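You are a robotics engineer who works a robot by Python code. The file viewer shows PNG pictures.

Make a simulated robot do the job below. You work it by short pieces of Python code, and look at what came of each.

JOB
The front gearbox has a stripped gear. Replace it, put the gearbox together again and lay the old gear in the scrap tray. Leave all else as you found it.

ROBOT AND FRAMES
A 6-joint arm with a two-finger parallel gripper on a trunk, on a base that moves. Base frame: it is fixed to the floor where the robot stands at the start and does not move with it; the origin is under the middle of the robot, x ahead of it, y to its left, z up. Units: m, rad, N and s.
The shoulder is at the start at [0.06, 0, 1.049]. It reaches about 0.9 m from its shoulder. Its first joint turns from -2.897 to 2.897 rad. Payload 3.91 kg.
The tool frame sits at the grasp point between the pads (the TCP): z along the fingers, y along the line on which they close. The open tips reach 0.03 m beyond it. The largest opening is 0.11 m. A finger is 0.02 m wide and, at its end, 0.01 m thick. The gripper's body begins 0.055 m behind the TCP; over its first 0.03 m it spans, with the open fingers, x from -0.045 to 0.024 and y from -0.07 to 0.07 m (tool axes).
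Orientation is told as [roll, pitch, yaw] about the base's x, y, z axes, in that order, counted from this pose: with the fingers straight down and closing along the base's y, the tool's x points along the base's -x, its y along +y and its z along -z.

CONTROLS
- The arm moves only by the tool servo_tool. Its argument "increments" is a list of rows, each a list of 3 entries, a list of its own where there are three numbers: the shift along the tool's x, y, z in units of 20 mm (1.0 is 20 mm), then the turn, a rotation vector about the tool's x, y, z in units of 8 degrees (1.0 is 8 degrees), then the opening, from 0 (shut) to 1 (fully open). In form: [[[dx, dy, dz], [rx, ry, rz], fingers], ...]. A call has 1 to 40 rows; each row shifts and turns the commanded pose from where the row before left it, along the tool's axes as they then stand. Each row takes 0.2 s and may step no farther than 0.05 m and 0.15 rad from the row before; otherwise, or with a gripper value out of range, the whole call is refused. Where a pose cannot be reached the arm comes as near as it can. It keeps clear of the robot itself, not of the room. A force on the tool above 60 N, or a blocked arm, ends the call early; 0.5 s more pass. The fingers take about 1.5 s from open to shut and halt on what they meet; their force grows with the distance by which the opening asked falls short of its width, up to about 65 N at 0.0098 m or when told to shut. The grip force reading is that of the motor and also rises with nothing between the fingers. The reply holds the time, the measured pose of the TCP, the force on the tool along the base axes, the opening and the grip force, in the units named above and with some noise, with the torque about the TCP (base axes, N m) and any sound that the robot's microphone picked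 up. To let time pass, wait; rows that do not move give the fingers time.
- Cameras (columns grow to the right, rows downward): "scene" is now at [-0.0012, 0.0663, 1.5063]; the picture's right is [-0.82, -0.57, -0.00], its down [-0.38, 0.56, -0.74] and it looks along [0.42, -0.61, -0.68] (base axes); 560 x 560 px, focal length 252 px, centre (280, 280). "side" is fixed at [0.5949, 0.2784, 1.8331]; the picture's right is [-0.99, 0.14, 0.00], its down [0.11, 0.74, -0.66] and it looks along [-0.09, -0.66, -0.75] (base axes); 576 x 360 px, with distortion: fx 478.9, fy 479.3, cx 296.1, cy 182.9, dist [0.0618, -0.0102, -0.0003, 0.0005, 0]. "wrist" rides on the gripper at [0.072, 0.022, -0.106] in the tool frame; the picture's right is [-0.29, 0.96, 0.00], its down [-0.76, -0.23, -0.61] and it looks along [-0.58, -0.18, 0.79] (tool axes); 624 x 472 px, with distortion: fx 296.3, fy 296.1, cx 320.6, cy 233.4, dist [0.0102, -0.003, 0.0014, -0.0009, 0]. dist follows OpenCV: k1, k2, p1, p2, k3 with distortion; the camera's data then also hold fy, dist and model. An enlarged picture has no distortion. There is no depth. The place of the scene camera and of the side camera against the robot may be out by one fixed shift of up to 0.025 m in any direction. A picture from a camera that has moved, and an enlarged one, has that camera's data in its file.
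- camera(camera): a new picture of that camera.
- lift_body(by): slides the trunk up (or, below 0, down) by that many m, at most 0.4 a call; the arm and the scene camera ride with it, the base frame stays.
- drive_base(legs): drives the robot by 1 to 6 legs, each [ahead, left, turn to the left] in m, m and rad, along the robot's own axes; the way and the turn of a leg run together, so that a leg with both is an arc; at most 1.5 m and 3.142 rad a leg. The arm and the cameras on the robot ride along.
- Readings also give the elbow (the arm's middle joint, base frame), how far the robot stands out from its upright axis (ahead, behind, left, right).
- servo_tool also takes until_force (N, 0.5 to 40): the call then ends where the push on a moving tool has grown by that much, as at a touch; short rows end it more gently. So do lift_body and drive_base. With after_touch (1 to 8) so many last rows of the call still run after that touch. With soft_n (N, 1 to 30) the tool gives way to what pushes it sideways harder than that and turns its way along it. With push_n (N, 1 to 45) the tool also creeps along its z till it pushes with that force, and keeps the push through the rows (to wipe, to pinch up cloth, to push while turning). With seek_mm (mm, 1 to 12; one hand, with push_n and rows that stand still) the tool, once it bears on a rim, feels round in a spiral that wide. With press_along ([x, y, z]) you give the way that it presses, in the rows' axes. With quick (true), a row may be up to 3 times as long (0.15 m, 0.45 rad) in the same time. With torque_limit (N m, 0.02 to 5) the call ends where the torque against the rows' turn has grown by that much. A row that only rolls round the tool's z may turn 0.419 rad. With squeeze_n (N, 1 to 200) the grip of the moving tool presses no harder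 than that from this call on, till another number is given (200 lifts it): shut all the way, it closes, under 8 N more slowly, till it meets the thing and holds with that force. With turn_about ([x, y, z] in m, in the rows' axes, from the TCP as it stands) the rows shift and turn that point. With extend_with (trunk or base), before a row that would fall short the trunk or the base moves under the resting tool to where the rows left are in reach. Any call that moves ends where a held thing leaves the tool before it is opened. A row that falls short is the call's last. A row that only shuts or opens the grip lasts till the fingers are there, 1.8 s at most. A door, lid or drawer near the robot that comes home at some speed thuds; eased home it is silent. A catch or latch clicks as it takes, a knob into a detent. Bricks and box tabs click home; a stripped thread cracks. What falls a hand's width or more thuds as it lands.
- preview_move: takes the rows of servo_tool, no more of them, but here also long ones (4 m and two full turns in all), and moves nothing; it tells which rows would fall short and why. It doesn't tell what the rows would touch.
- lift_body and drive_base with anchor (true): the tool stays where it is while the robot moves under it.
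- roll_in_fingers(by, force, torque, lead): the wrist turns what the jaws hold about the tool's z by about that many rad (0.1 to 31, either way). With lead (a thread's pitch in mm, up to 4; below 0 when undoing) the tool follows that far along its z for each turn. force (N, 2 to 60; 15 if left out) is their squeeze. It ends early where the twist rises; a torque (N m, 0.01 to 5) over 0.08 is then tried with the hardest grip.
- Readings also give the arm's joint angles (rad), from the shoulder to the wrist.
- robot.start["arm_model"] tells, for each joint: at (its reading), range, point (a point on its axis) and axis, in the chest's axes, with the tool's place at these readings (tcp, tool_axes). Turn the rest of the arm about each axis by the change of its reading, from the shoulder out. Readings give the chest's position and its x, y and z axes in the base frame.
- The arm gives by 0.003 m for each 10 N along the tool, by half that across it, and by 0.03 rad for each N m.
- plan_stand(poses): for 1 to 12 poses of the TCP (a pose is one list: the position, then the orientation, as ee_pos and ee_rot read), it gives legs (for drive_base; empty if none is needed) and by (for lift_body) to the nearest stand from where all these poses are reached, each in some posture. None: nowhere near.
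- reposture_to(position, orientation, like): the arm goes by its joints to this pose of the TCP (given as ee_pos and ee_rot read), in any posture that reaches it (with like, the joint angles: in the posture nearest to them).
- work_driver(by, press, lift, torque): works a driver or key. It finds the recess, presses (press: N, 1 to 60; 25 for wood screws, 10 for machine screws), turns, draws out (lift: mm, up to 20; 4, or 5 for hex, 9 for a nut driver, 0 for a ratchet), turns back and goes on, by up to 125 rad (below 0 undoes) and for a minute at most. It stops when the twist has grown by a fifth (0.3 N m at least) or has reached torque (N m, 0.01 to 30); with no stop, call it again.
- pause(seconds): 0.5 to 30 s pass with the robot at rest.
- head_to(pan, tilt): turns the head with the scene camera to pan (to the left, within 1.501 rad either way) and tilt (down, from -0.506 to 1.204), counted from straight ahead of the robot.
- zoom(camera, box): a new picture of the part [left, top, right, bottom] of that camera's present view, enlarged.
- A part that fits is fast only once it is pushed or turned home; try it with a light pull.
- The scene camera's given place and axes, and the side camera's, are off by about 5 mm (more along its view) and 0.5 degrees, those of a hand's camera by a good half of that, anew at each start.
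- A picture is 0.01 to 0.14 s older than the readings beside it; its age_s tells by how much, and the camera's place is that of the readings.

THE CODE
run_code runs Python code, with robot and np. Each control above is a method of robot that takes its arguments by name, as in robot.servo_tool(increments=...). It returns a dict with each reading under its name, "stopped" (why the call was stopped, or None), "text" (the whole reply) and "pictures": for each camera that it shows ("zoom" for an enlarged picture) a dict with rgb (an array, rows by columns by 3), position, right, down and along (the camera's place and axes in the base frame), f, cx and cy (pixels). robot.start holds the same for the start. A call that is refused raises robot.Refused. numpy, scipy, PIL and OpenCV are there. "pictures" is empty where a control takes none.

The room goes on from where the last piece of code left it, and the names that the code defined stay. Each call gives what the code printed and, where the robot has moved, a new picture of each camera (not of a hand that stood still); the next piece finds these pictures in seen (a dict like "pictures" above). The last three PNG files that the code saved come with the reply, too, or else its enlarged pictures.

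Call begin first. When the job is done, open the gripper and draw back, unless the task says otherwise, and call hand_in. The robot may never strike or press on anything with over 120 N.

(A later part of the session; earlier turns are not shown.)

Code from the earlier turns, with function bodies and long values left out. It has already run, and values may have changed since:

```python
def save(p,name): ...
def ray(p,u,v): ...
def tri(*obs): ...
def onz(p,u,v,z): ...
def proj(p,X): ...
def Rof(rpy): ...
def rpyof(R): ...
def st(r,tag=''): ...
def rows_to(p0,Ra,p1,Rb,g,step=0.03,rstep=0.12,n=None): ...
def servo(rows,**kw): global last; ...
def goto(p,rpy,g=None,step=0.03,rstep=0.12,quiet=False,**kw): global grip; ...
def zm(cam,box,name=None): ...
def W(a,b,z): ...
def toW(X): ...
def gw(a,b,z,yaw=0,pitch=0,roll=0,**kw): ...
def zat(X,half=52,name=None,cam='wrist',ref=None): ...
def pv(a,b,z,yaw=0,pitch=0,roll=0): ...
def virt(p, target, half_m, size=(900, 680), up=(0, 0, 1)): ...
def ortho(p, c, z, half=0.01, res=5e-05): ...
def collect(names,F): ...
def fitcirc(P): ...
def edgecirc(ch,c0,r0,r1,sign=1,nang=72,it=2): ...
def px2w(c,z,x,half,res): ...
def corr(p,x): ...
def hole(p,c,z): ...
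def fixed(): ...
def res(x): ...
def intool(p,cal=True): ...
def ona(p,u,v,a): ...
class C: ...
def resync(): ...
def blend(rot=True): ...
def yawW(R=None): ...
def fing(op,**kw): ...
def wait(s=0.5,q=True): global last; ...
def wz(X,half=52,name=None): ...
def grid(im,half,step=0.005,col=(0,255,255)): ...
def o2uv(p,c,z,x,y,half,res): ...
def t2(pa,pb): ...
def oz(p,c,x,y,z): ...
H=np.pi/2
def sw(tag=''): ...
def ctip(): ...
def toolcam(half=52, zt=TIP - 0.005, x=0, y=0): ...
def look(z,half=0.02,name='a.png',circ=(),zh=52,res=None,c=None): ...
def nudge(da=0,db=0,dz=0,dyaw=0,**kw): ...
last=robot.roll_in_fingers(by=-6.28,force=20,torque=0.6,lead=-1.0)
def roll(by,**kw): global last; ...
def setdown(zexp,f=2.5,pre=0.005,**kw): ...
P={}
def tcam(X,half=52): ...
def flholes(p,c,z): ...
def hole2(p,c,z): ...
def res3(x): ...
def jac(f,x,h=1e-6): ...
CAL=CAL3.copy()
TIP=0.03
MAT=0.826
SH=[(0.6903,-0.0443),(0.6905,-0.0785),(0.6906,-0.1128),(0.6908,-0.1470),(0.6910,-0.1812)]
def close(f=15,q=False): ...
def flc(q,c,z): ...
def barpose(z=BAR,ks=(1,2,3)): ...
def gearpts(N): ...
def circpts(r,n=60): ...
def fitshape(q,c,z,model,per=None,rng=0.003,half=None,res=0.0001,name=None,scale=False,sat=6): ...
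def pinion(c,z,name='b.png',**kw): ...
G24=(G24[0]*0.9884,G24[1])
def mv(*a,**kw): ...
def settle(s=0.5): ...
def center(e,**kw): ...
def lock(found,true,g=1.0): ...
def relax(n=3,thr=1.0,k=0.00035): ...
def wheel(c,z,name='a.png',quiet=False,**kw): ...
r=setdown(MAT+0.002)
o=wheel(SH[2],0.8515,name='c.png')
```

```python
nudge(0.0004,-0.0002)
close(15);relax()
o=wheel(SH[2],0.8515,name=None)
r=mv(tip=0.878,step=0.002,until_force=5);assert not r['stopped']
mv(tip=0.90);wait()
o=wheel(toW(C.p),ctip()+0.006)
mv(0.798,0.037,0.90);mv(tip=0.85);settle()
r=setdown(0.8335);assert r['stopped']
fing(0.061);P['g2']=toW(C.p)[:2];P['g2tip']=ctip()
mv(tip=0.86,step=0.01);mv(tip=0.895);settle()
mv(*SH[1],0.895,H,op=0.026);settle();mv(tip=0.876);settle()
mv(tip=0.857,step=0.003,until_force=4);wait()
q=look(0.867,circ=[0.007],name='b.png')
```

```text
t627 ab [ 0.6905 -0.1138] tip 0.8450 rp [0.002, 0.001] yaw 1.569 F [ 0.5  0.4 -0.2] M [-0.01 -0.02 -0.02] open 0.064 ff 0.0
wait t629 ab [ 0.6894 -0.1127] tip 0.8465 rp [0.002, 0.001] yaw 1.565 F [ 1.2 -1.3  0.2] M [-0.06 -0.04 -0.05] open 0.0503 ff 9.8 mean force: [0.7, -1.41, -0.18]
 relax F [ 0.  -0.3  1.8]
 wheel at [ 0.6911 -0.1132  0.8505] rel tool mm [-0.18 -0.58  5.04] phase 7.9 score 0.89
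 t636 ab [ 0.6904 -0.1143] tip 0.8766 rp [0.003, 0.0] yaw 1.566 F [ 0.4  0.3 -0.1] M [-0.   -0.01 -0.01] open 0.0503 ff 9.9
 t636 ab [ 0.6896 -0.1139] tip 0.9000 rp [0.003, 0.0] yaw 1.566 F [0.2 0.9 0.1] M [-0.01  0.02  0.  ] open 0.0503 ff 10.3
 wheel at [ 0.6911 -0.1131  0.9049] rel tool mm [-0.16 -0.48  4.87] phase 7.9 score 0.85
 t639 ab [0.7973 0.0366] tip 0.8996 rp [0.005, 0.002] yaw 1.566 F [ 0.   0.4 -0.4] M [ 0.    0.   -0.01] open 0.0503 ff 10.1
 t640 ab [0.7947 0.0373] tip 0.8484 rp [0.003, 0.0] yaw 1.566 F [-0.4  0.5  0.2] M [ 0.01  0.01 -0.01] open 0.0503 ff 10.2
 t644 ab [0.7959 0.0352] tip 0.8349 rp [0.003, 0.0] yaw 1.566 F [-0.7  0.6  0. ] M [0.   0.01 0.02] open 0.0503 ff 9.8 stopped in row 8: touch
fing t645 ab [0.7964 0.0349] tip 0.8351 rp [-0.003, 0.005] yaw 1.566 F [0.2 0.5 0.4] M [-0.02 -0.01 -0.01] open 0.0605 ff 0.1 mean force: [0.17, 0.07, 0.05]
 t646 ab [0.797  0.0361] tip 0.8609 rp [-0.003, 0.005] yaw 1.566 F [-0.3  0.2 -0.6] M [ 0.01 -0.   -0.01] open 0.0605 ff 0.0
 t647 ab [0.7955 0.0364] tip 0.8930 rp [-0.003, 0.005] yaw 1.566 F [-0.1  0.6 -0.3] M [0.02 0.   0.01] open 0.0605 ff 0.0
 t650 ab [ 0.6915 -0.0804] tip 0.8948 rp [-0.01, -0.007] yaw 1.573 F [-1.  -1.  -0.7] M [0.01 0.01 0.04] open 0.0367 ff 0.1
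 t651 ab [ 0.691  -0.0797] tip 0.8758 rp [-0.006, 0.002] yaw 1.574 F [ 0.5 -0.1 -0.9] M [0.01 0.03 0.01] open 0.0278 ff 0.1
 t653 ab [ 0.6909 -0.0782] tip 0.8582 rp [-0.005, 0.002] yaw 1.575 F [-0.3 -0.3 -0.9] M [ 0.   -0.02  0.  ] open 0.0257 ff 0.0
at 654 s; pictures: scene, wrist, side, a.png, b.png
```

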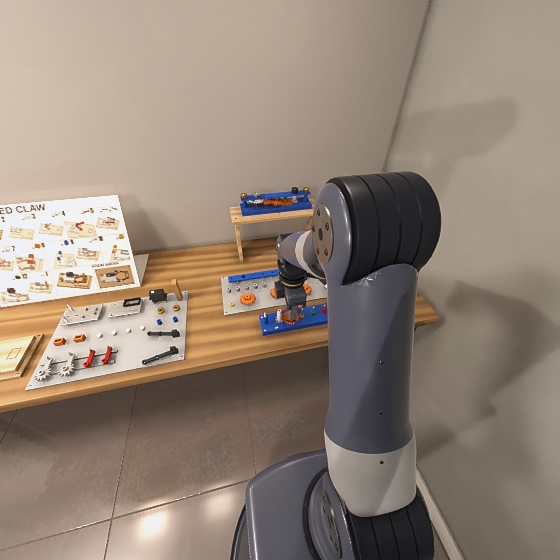

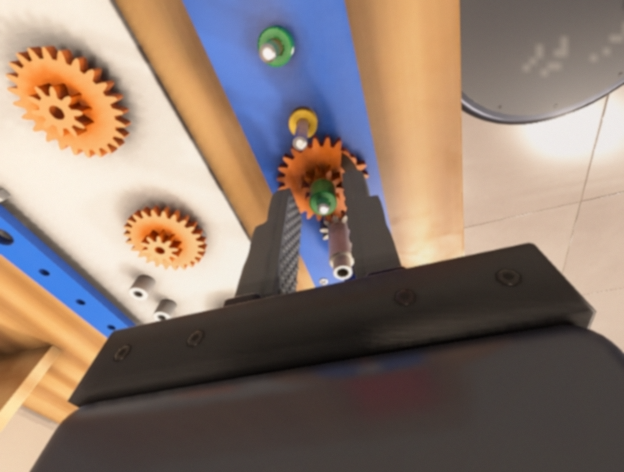

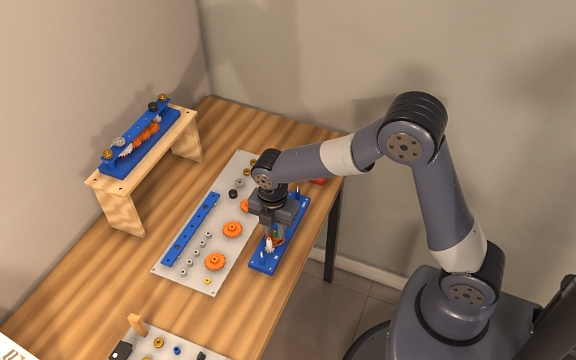

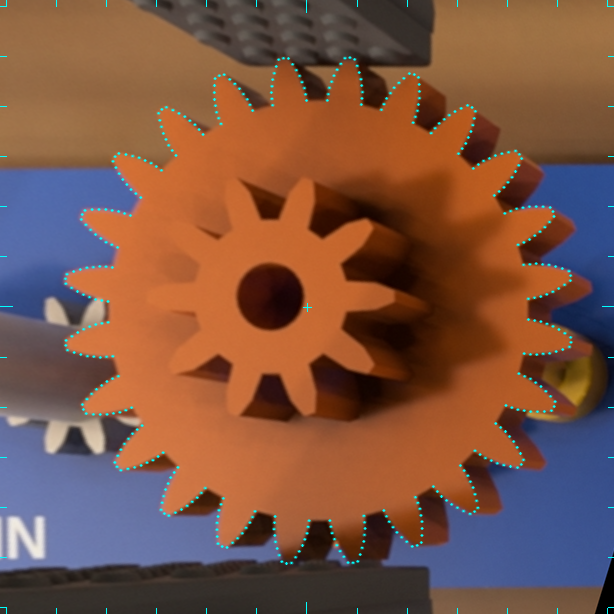

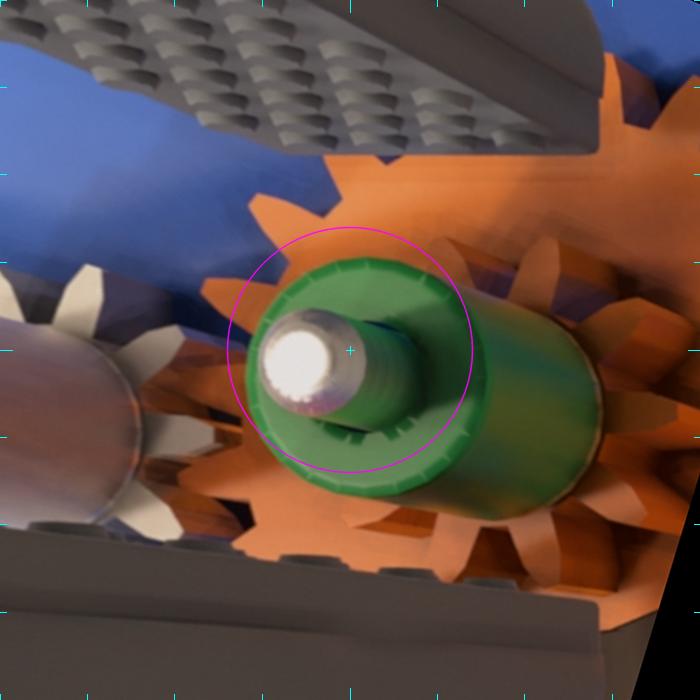

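```python
nudge(-0.001,-0.0004,-0.0008)
close(12);assert last['opening']<0.016
relax()
r=mv(tip=0.882,step=0.002,until_force=5);assert not r['stopped']
mv(tip=0.90);wait()
q=look(ctip()+0.0105,circ=[0.007,0.0032],name='a.png')
mv(0.785,-0.014,0.90);mv(tip=0.85);settle()
r=setdown(MAT+0.005);assert r['stopped']
fing(0.026);P['green']=toW(C.p)[:2];P['greentip']=ctip()
mv(tip=0.85,step=0.01);wait()
q=look(MAT+0.0145,circ=[0.007,0.0032],name='b.png')
mv(tip=0.90);settle()
mv(*SH[1],0.90,H,op=0.064);settle();mv(tip=0.855);settle()
o=wheel(SH[1],0.8447,name=None);lock(o[0],SH[1],0.6)
mv(*SH[1],0.8405,step=0.002,until_force=4);wait()
o=wheel(SH[1],0.8447,name='c.png')
```

```text
t655 ab [ 0.6899 -0.0785] tip 0.8571 rp [-0.007, 0.002] yaw 1.575 F [ 0.4 -0.9  0.7] M [-0.04 -0.   -0.02] open 0.0257 ff 0.0
wait t657 ab [ 0.6905 -0.0795] tip 0.8565 rp [0.001, -0.007] yaw 1.572 F [-0.7  1.5  1.4] M [0.03 0.07 0.02] open 0.0134 ff 14.4 mean force: [-0.74, 2.31, 1.41]
 relax F [ 0.2 -0.3  1.5]
 t662 ab [ 0.6899 -0.0772] tip 0.8822 rp [0.0, -0.005] yaw 1.571 F [-0.4  0.1 -0.1] M [ 0.02 -0.01 -0.01] open 0.0134 ff 14.5
 t663 ab [ 0.6902 -0.0783] tip 0.9005 rp [-0.002, -0.005] yaw 1.571 F [-1.3 -0.2  0.3] M [-0.   -0.01 -0.01] open 0.0134 ff 14.3
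 t665 ab [ 0.7837 -0.0134] tip 0.9002 rp [0.002, -0.004] yaw 1.571 F [-0.7 -0.3  0.1] M [ 0.02 -0.02  0.  ] open 0.0134 ff 14.7
 t666 ab [ 0.7851 -0.0126] tip 0.8508 rp [0.0, -0.005] yaw 1.571 F [1.5 0.1 0.7] M [0.   0.01 0.03] open 0.0134 ff 14.3
 t670 ab [ 0.7855 -0.0135] tip 0.8307 rp [0.0, -0.005] yaw 1.571 F [0.2 0.4 0.4] M [-0.04  0.   -0.01] open 0.0134 ff 15.0 stopped in row 9: touch
fing t671 ab [ 0.7863 -0.0133] tip 0.8289 rp [0.002, -0.005] yaw 1.571 F [ 0.5 -0.1  0.7] M [ 0.05 -0.01  0.03] open 0.0263 ff 0.0 mean force: [0.08, -0.02, -0.04]
 t672 ab [ 0.7872 -0.0135] tip 0.8501 rp [0.004, 0.006] yaw 1.575 F [-0.  -1.7  0. ] M [ 0.02  0.01 -0.03] open 0.0263 ff 0.0
 t673 ab [ 0.7871 -0.0115] tip 0.8999 rp [0.004, 0.006] yaw 1.575 F [-0.6 -0.1 -1. ] M [ 0.02 -0.03  0.01] open 0.0263 ff 0.1
 t675 ab [ 0.6919 -0.0763] tip 0.9013 rp [-0.006, 0.006] yaw 1.572 F [-0.6 -0.5  0.7] M [-0.   -0.01 -0.02] open 0.0643 ff 0.0
 t676 ab [ 0.689  -0.0784] tip 0.8531 rp [-0.003, 0.0] yaw 1.573 F [-0.4  0.1  0.3] M [ 0.02 -0.03  0.  ] open 0.0643 ff 0.0
 wheel at [ 0.6908 -0.0798  0.8454] rel tool mm [ 0.3  -1.96 -9.25] phase 7.7 score 0.79
 t679 ab [ 0.6914 -0.0813] tip 0.8390 rp [-0.004, 0.0] yaw 1.573 F [-0.4 -0.5  0.6] M [0.01 0.01 0.  ] open 0.0643 ff 0.1
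 wheel at [ 0.6903 -0.077   0.8453] rel tool mm [-0.24  1.54  4.84] phase 7.8 score 0.76
at 679 s; pictures: scene, wrist, side, a.png, b.png, c.png
```

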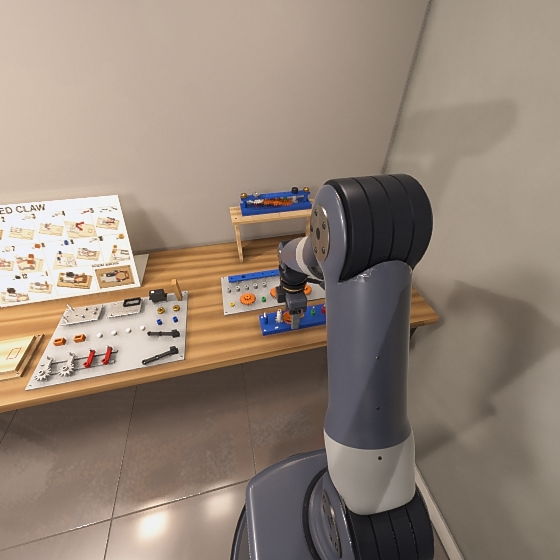

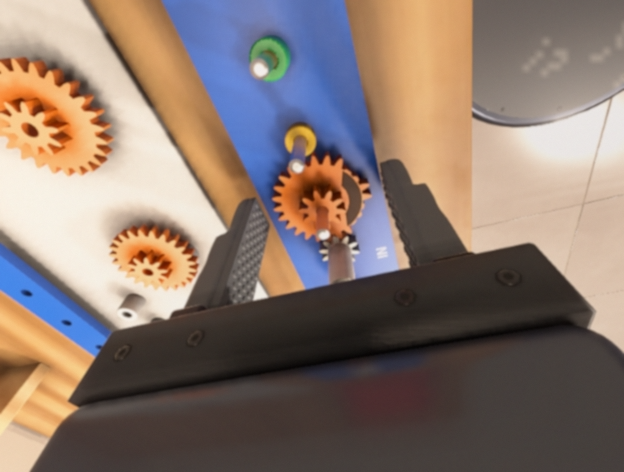

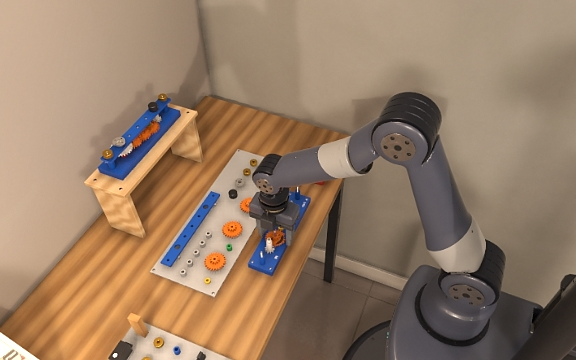

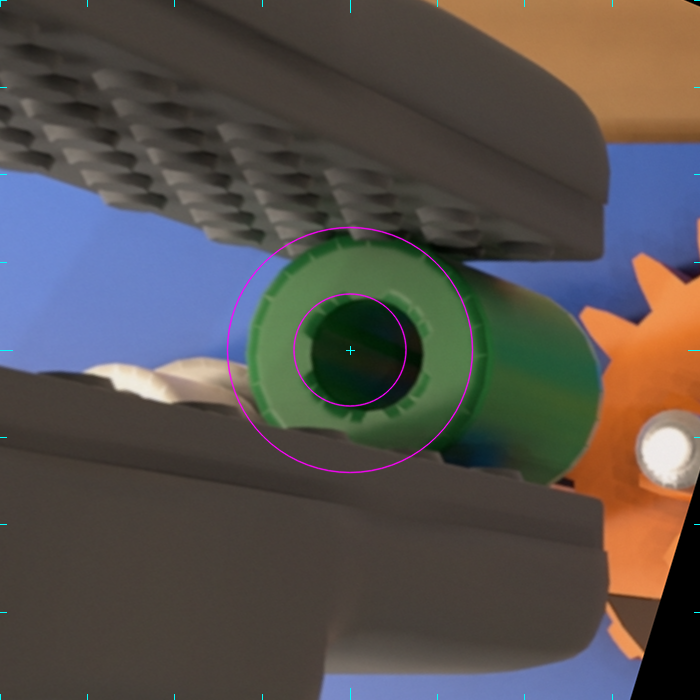

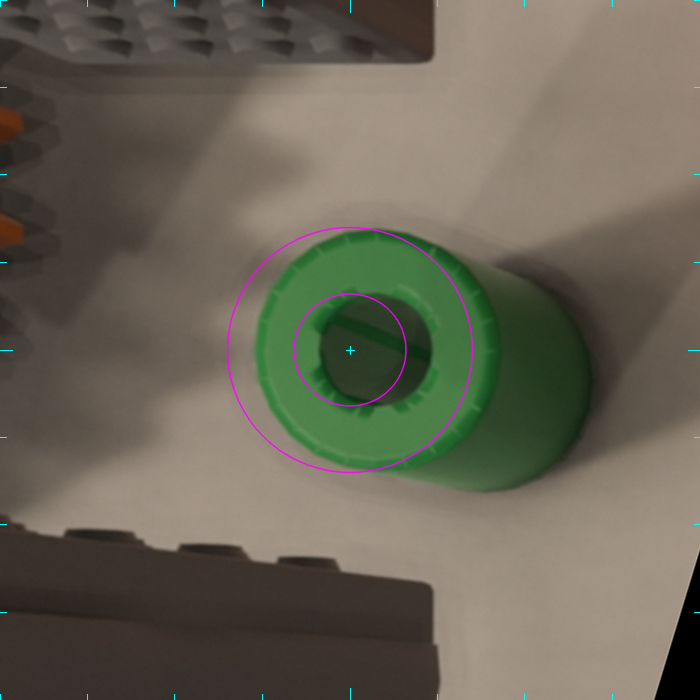

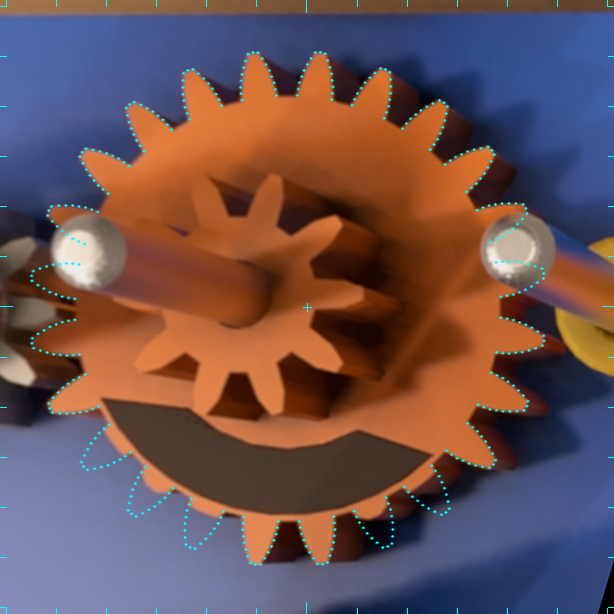

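```python
nudge(0,0.001)
close(15);relax()
o=wheel(SH[1],0.8447,name=None)
r=mv(tip=0.86,step=0.002,until_force=5);assert not r['stopped']
r=mv(tip=0.878,step=0.002,until_force=5);assert not r['stopped']
mv(tip=0.905);wait()
o=wheel(toW(C.p),ctip()+0.005)
mv(0.69,-0.27,0.905);settle()
ref=robot.camera(camera='wrist')['pictures']['wrist'];t1=corr(ref,CAL)
save(grid(ortho(t1,(0.69,-0.35),0.825,0.1,0.0003),0.1,0.02),'b.png')
s2=zat(W(0.69,-0.35,0.83),50,'c.png',cam='side')
```

```text
t680 ab [ 0.6907 -0.0801] tip 0.8410 rp [-0.004, 0.0] yaw 1.573 F [-0.4  1.2 -0.3] M [-0.07 -0.05  0.  ] open 0.0643 ff 0.1
wait t682 ab [ 0.6908 -0.0803] tip 0.8405 rp [-0.001, 0.002] yaw 1.573 F [-0.4 -0.  -0.1] M [ 0.02 -0.01  0.  ] open 0.0507 ff 9.2 mean force: [0.12, 0.01, -0.08]
 relax F [-0.   0.3 -0. ]
 wheel at [ 0.6903 -0.0777  0.8456] rel tool mm [-0.17 -0.16  5.06] phase 7.6 score 0.76
 t686 ab [ 0.691  -0.0795] tip 0.8588 rp [0.002, 0.003] yaw 1.574 F [-0.6 -0.2 -0.2] M [0.03 0.02 0.02] open 0.0507 ff 10.0
 t688 ab [ 0.6907 -0.0792] tip 0.8774 rp [0.002, 0.003] yaw 1.574 F [ 0.5  0.5 -0.2] M [-0.03  0.02 -0.05] open 0.0507 ff 9.6
 t689 ab [ 0.6909 -0.0807] tip 0.9039 rp [0.0, 0.003] yaw 1.574 F [ 0.7 -0.3 -0.1] M [ 0.01 -0.01 -0.01] open 0.0507 ff 9.1
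 wheel at [ 0.6904 -0.0776  0.9099] rel tool mm [-0.14 -0.05  4.87] phase 7.7 score 0.74
 t691 ab [ 0.6894 -0.2704] tip 0.9016 rp [0.0, 0.001] yaw 1.574 F [ 0.8 -1.   0.1] M [0.02 0.   0.01] open 0.0507 ff 9.3
at 692 s; pictures: scene, wrist, side, a.png, b.png, c.png
```

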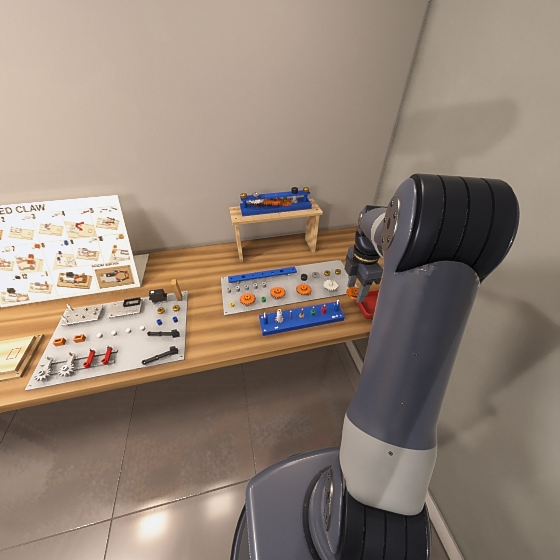

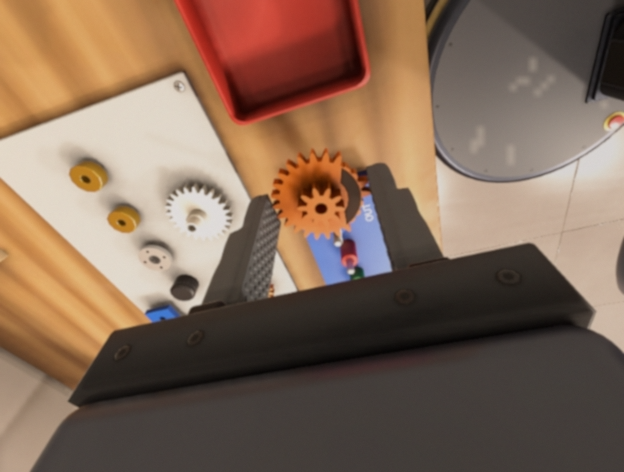

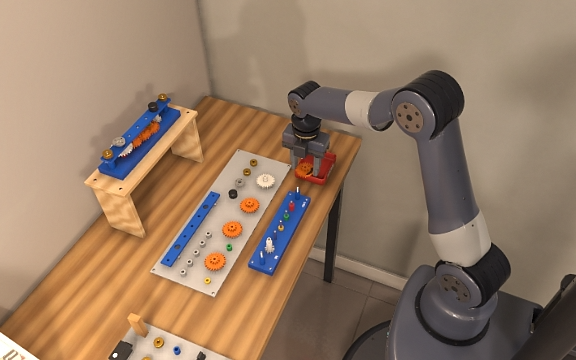

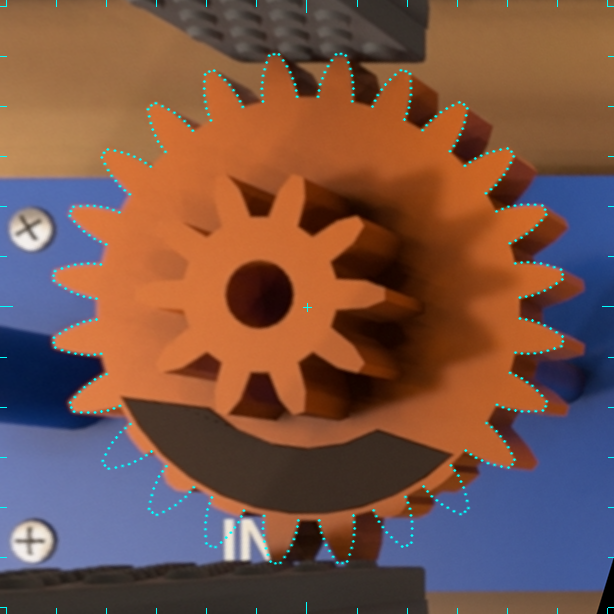

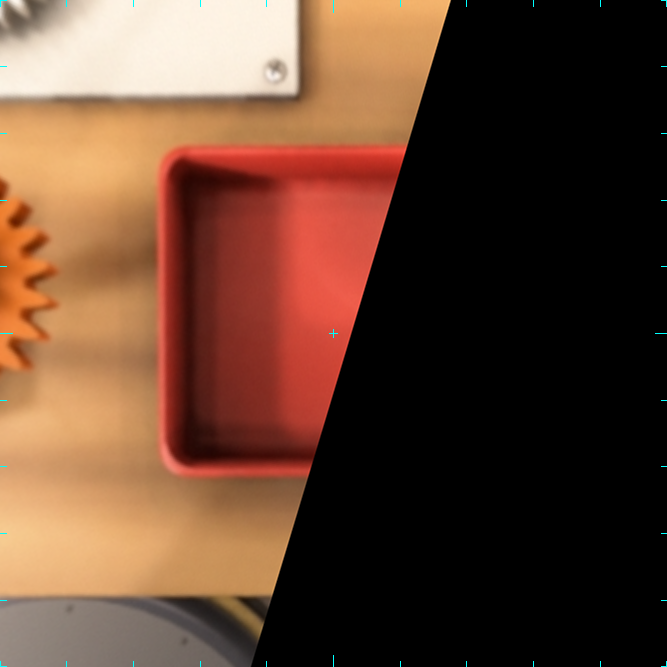

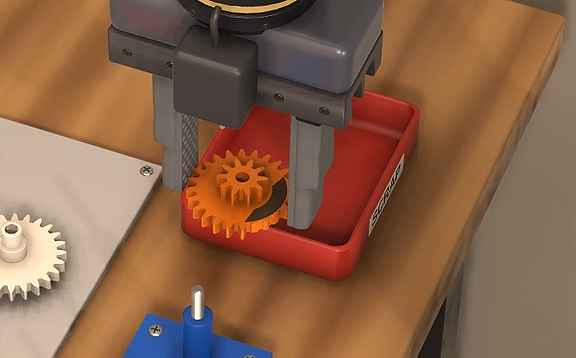

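```python
mv(0.72,-0.36,0.905,0.0);settle()
t1=corr(robot.camera(camera='wrist')['pictures']['wrist'],CAL)
save(grid(ortho(t1,(0.69,-0.36),0.825,0.1,0.0003),0.1,0.02),'b.png')
mv(0.694,-0.36,0.905,0.0);settle()
s2=zat(W(0.69,-0.35,0.83),50,'c.png',cam='side')
```

```text
t695 ab [ 0.719  -0.3625] tip 0.9032 rp [0.006, -0.002] yaw 0.001 F [ 0.1 -0.1 -0.3] M [-0.   -0.01 -0.02] open 0.0507 ff 9.4
 t696 ab [ 0.694  -0.3612] tip 0.9029 rp [0.004, -0.002] yaw 0.004 F [ 0.1 -0.2 -0.2] M [0.03 0.02 0.04] open 0.0507 ff 9.7
at 697 s; pictures: scene, wrist, side, b.png, c.png
```

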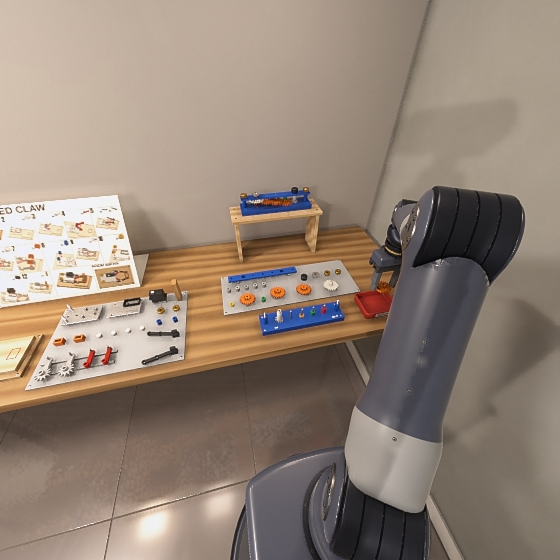

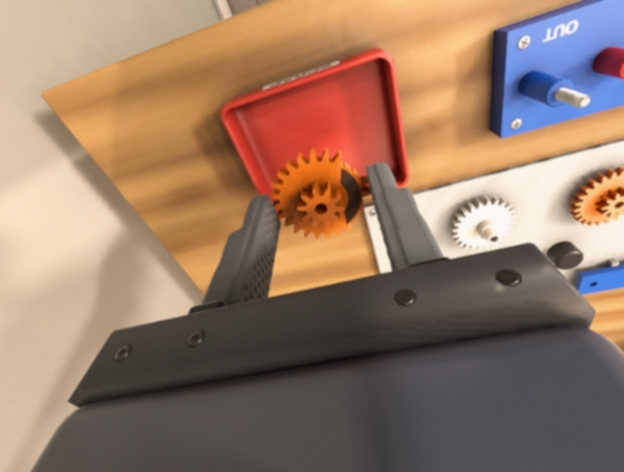

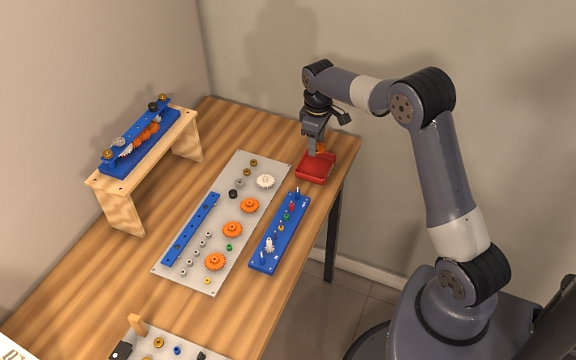

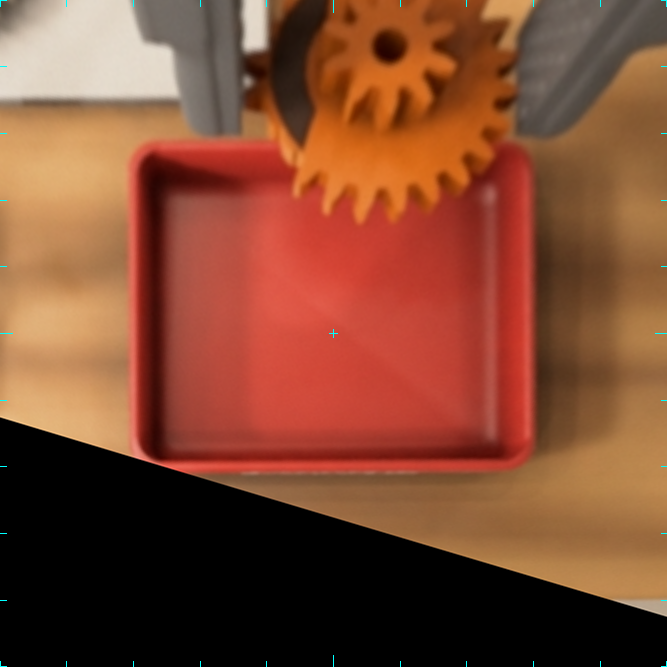

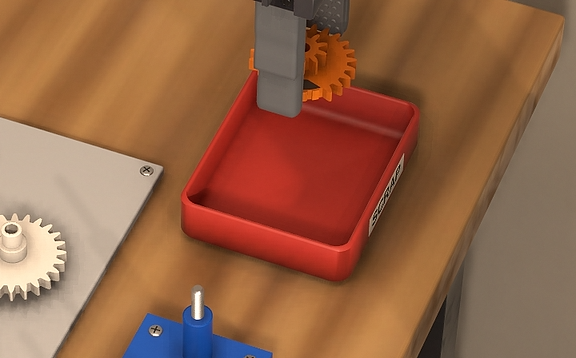

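```python
mv(0.694,-0.3585,0.86);mv(tip=0.838,step=0.004,until_force=3);wait()
r=mv(tip=0.818,step=0.001,until_force=2.5);assert r['stopped']
fing(0.058)
mv(tip=0.86,step=0.008);mv(tip=0.905);settle()
s2=zat(W(0.69,-0.35,0.83),50,'c.png',cam='side')
mv(0.806,-0.0645,0.905,H,op=0.066);settle();mv(tip=0.855);settle()
o=wheel((0.806,-0.0645),0.839,rng=0.004)
o2=pinion(o[0],o[0][2]+0.008)
```

```text
t698 ab [ 0.696  -0.3571] tip 0.8596 rp [-0.003, 0.003] yaw 0.003 F [-1.  -0.4 -0.4] M [0.01 0.06 0.  ] open 0.0507 ff 9.6
 t700 ab [ 0.6952 -0.3592] tip 0.8378 rp [-0.002, 0.001] yaw 0.004 F [-0.2  0.3 -0.2] M [0.02 0.   0.03] open 0.0507 ff 9.6
 t703 ab [ 0.6936 -0.3598] tip 0.8267 rp [-0.005, 0.001] yaw 0.001 F [-0.7  0.6 -0.6] M [ 0.01 -0.    0.02] open 0.0507 ff 9.5 stopped in row 14: touch
fing t704 ab [ 0.6937 -0.3601] tip 0.8268 rp [-0.005, 0.003] yaw 0.001 F [ 0.3 -0.7 -0.3] M [-0.03 -0.02 -0.01] open 0.0577 ff 0.1 mean force: [0.24, 0.05, -0.01]
 t706 ab [ 0.6939 -0.3586] tip 0.8590 rp [0.006, 0.002] yaw 0.004 F [-0.3 -0.3  0.1] M [-0.01  0.01  0.01] open 0.0577 ff 0.0
 t706 ab [ 0.6948 -0.3588] tip 0.9037 rp [0.004, 0.001] yaw 0.003 F [ 0.3  0.3 -0.2] M [ 0.03 -0.02 -0.03] open 0.0577 ff 0.1
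 t711 ab [ 0.8079 -0.0644] tip 0.9047 rp [0.004, 0.005] yaw 1.572 F [ 0.1 -0.7 -1. ] M [-0.02  0.01  0.01] open 0.0657 ff 0.2
 t712 ab [ 0.809 -0.065] tip 0.8545 rp [0.004, 0.005] yaw 1.572 F [-0.9  0.3  0. ] M [-0.   -0.04  0.02] open 0.0657 ff 0.1
 wheel at [ 0.804  -0.0633  0.8393] rel tool mm [ -3.14   1.39 -15.68] phase 12.5 score 0.86
 pinion at [ 0.804  -0.0633] rel tool mm [-3.17  1.43] phase 23.1 score 0.69 scale 0.0000
at 713 s; pictures: scene, wrist, side, c.png, a.png, b.png
```

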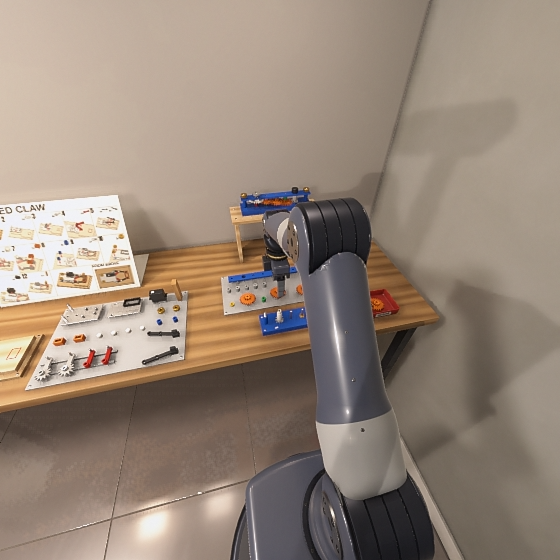

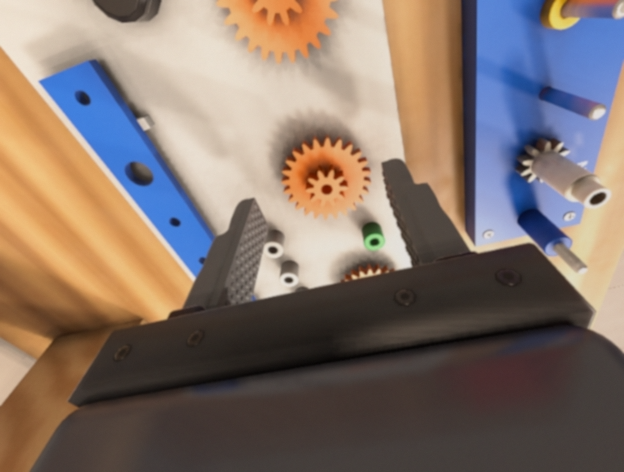

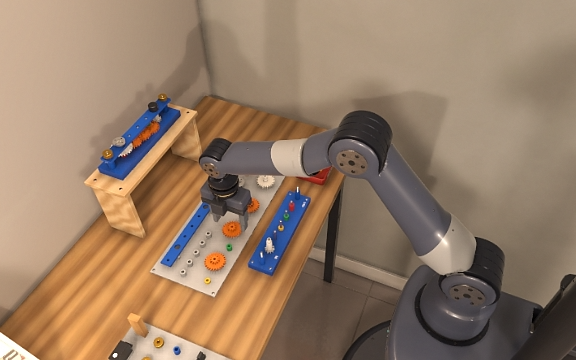

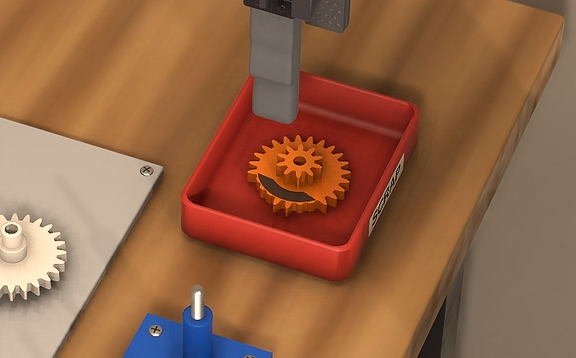

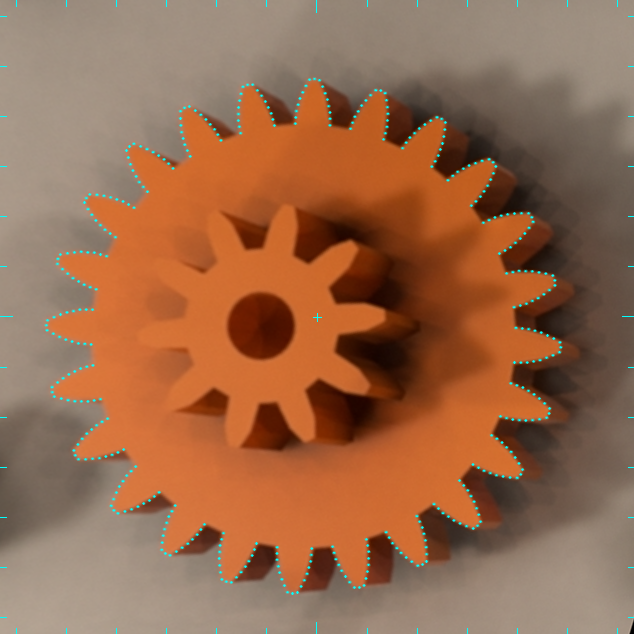

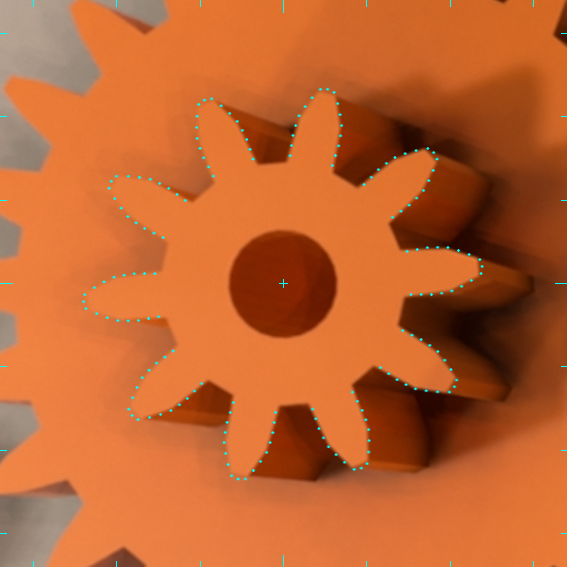

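```python
X=o[0]
mv(X[0]+0.0005,X[1],0.845,H+np.radians(4.9),op=0.062);wait()
o=wheel(X,0.8393,name=None)
center(o[0],dz=0.8347-ctip(),step=0.002,until_force=4);wait()
o=wheel(toW(C.p),0.8393)
```

```text
t713 ab [ 0.8048 -0.0647] tip 0.8444 rp [0.002, -0.002] yaw 1.656 F [0.6 0.2 1.2] M [ 0.    0.   -0.01] open 0.0627 ff 0.0
 wheel at [ 0.8039 -0.0635  0.8397] rel tool mm [-0.62 -0.26 -5.29] phase 12.6 score 0.87
 t716 ab [ 0.8032 -0.0637] tip 0.8349 rp [0.002, -0.002] yaw 1.656 F [ 0.5 -0.3 -0.3] M [-0.01  0.   -0.01] open 0.0627 ff 0.0
 wheel at [ 0.8048 -0.0639  0.8398] rel tool mm [ 0.85 -0.36  5.08] phase 12.6 score 0.88
at 716 s; pictures: scene, wrist, side, a.png
```

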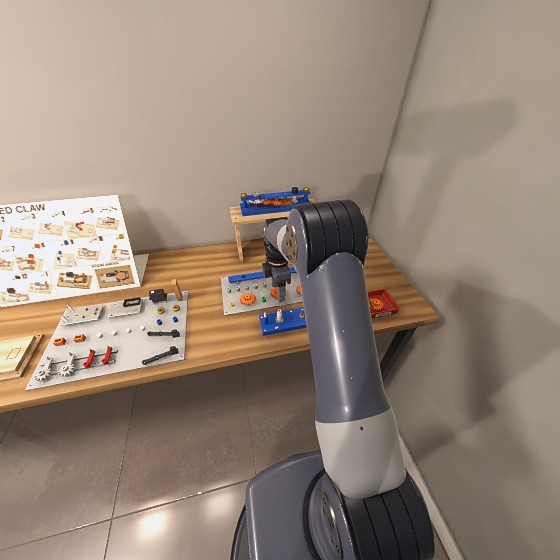

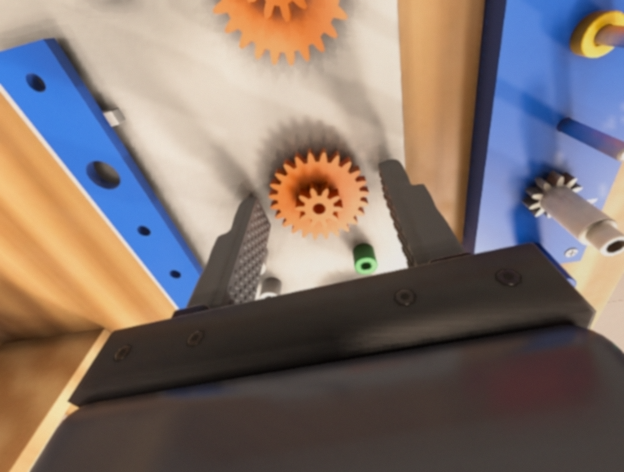

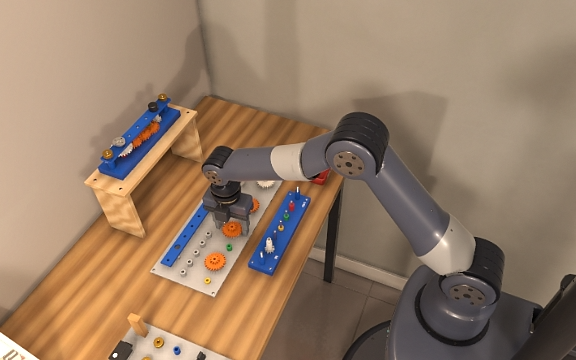

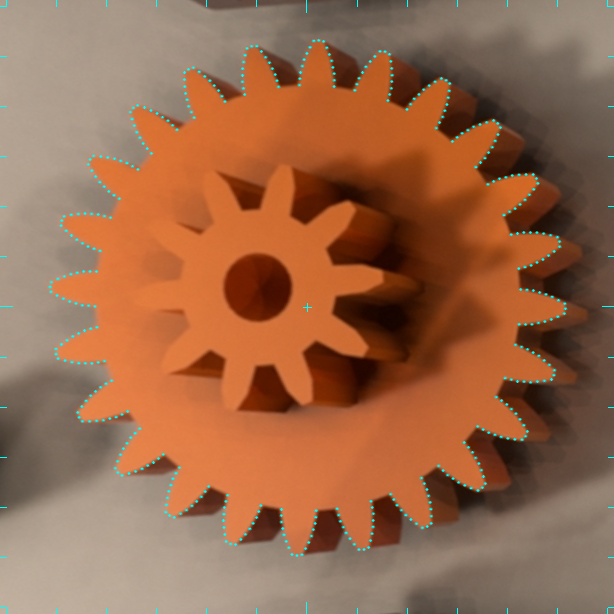

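```python
close(18)
r=mv(tip=0.85,step=0.004,until_force=5);assert not r['stopped']
mv(tip=0.90);settle()
mv(0.6905,0.0,0.90,H);settle();wait()
o=wheel(toW(C.p),ctip()+0.005,name=None);pinion(o[0],o[0][2]+0.008,name=None)
oi=pinion(SH[0],0.8447,name='a.png')
STOP=0.8722
def shaft(k,name=None,c=None,z=STOP,r=0.002):
    c=SH[k] if c is None else c
    q=tcam((c[0],c[1],z));o=fitshape(q,c,z,circpts(r),None,rng=0.003,half=0.007,res=0.00004,name=name,sat=3)
    return o[0],o[2]
print(shaft(1,'b.png'),SH[1])
```

```text
wait t718 ab [ 0.803  -0.0638] tip 0.8353 rp [-0.002, -0.007] yaw 1.658 F [ 0.3 -0.3 -0.9] M [ 0.01 -0.04 -0.03] open 0.0504 ff 15.3 mean force: [-0.41, -0.49, -0.07]
 t720 ab [ 0.8038 -0.0652] tip 0.8511 rp [-0.002, -0.007] yaw 1.658 F [-0.4 -0.9 -0.2] M [0.01 0.01 0.02] open 0.0504 ff 14.5
 t720 ab [ 0.8026 -0.0663] tip 0.8998 rp [-0.002, -0.007] yaw 1.658 F [ 0.7 -0.4  1.1] M [ 0.01  0.02 -0.02] open 0.0504 ff 15.2
 t722 ab [ 0.6896 -0.0005] tip 0.9015 rp [0.002, -0.001] yaw 1.571 F [0.4 0.1 0. ] M [-0.03  0.01 -0.02] open 0.0504 ff 15.5
 wheel at [ 0.6903 -0.0004  0.9047] rel tool mm [-0.08 -0.28  4.49] phase 7.4 score 0.75
 pinion at [ 0.6903 -0.0003] rel tool mm [-0.07 -0.15] phase 17.9 score 0.65 scale 0.0000
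 pinion at [ 0.6891 -0.0436] rel tool mm [ -1.24 -43.5 ] phase 17.7 score 0.7 scale 0.0000
(array([ 0.6888, -0.0776]), 0.78) (0.6905, -0.0785)
at 723 s; pictures: scene, wrist, side, a.png, b.png
```

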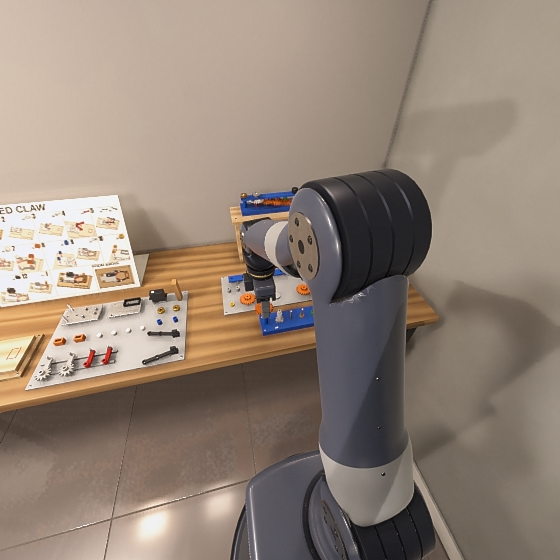

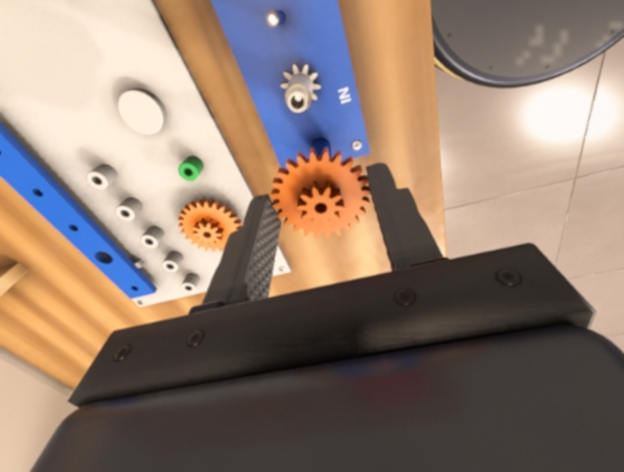

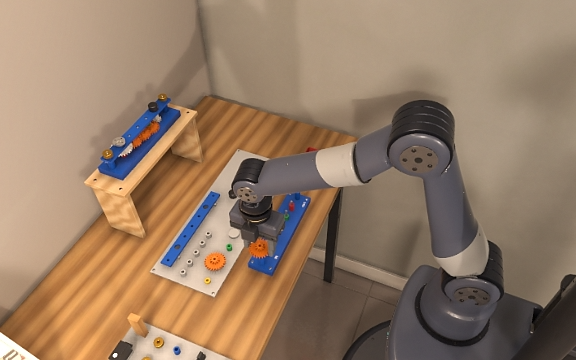

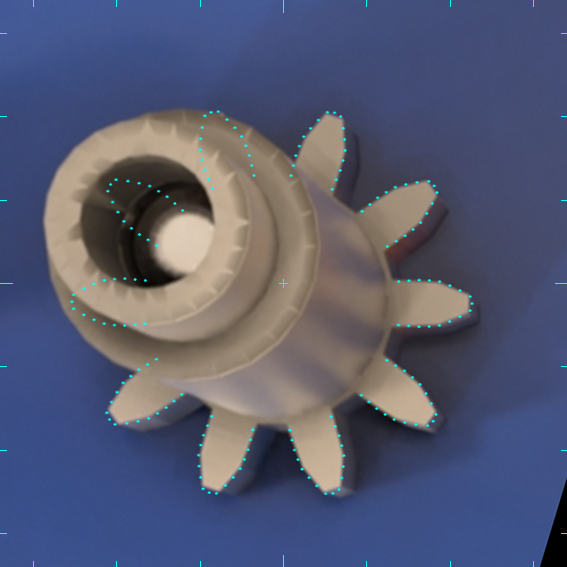

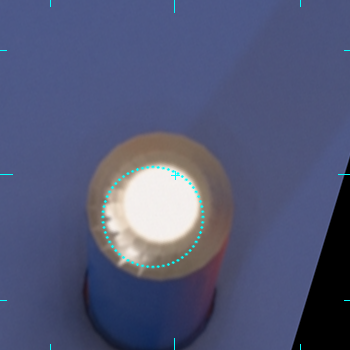

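```python
def shaft(k,name=None,c=None,z=STOP,r0=0.0015,r1=0.00295,dz=0.0015):
    c=SH[k] if c is None else c
    q=tcam((c[0],c[1],z));cam=toW(q['position']);sh_=(cam[:2]-np.array(c))*dz/(cam[2]-z+dz)
    a_,b_=circpts(r0,40),circpts(r1,60)
    o=fitshape(q,c,z,(np.r_[a_[0],b_[0]+sh_],np.r_[a_[1],b_[1]]),None,rng=0.0032,half=0.007,res=0.00004,name=name,sat=3)
    return o[0],o[2]
def where(ks,names='bc'):
    E=[]
    for k,n in zip(ks,names):
        X,s=shaft(k,n+'.png');E.append(X-SH[k]);print('  shaft',k,(E[-1]*1000).round(2),s)
    return np.mean(E,0)
mv(*SH[1],0.90);settle();mv(tip=0.877,step=0.004,until_force=3);wait()
o=wheel(toW(C.p),ctip()+0.0045)
e=where((2,3));print('gear - shaft mm',((o[0][:2]-(SH[1]+e))*1000).round(2))
```

```text
t724 ab [ 0.6905 -0.0798] tip 0.9002 rp [0.002, -0.003] yaw 1.571 F [ 0.1 -0.5 -0.5] M [-0.03 -0.02  0.  ] open 0.0504 ff 15.9
 t726 ab [ 0.6912 -0.0789] tip 0.8774 rp [0.004, -0.001] yaw 1.571 F [0.4 0.6 0.8] M [ 0.04 -0.03 -0.01] open 0.0504 ff 15.6
 wheel at [ 0.6903 -0.0791  0.8817] rel tool mm [-0.1  -0.39  4.7 ] phase 7.4 score 0.88
  shaft 2 [-0.21  0.16] 0.92
  shaft 3 [-0.27 -0.07] 0.9
gear - shaft mm [ 0.09 -0.61]
at 727 s; pictures: scene, wrist, side, a.png, b.png, c.png
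```

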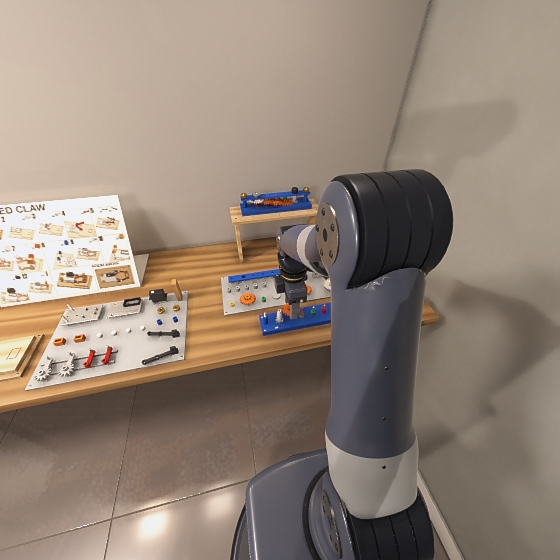

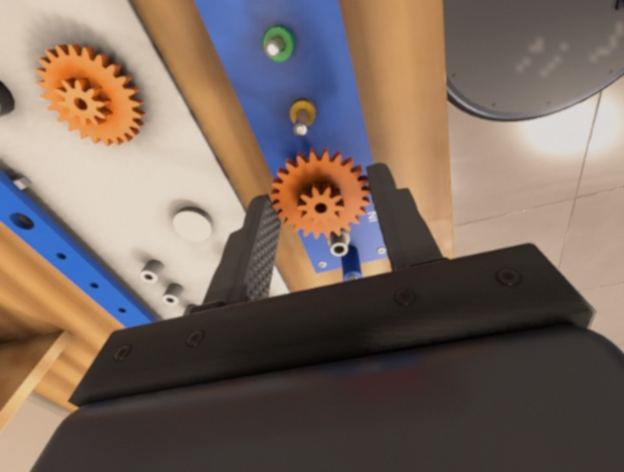

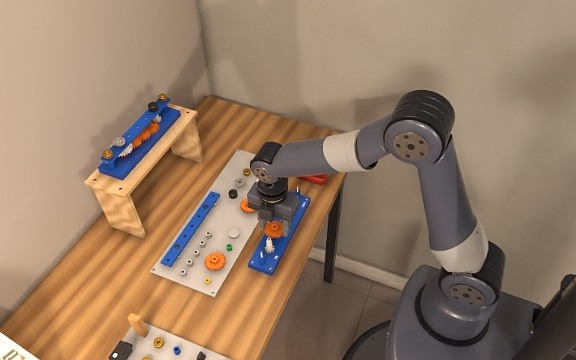

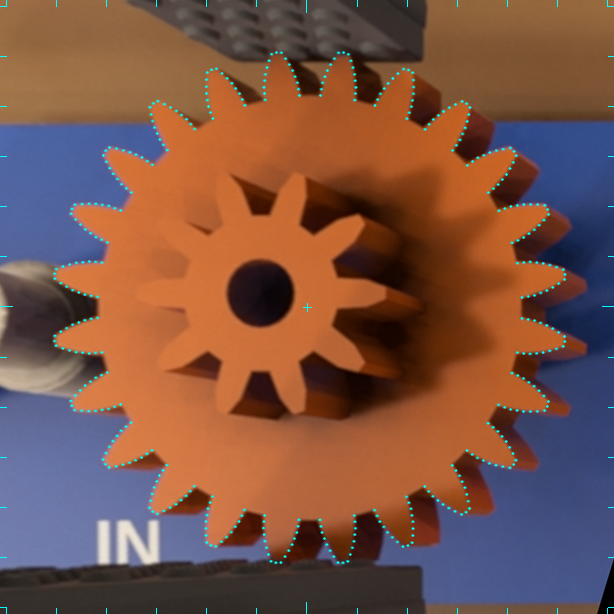

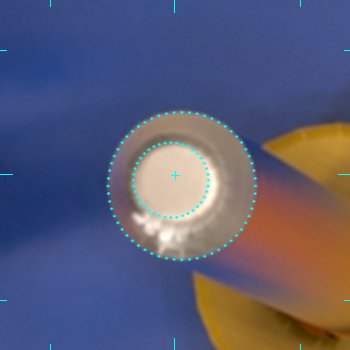

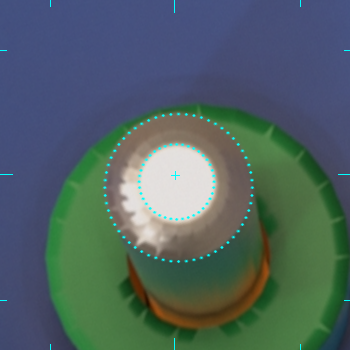

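```python
nudge(0,0.0005)
r=mv(tip=0.865,step=0.001,until_force=3)
wait(0.5,False)
o=wheel(toW(C.p),ctip()+0.0045)
e=where((2,3));print('gear - shaft mm',((o[0][:2]-(SH[1]+e))*1000).round(2))
```

```text
t727 ab [ 0.6912 -0.0789] tip 0.8779 rp [0.002, -0.001] yaw 1.571 F [ 0.1  0.2 -0.6] M [ 0.03 -0.03 -0.02] open 0.0504 ff 15.9
 t730 ab [ 0.6903 -0.0781] tip 0.8660 rp [0.002, 0.001] yaw 1.571 F [-0.1 -2.8  1.1] M [-0.06 -0.05  0.05] open 0.0504 ff 15.3
wait t731 ab [ 0.6903 -0.0781] tip 0.8659 rp [0.002, 0.001] yaw 1.571 F [ 1.  -2.2  0.6] M [-0.07 -0.04 -0.02] open 0.0504 ff 16.0 mean force: [-0.51, -2.25, 0.86]
 wheel at [ 0.6903 -0.0786  0.8697] rel tool mm [-0.1  -0.38  4.67] phase 7.4 score 0.9
  shaft 2 [ 0.14 -0.59] 0.85
  shaft 3 [ 0.   -0.51] 0.92
gear - shaft mm [-0.22  0.49]
at 731 s; pictures: scene, wrist, side, a.png, b.png, c.png
```

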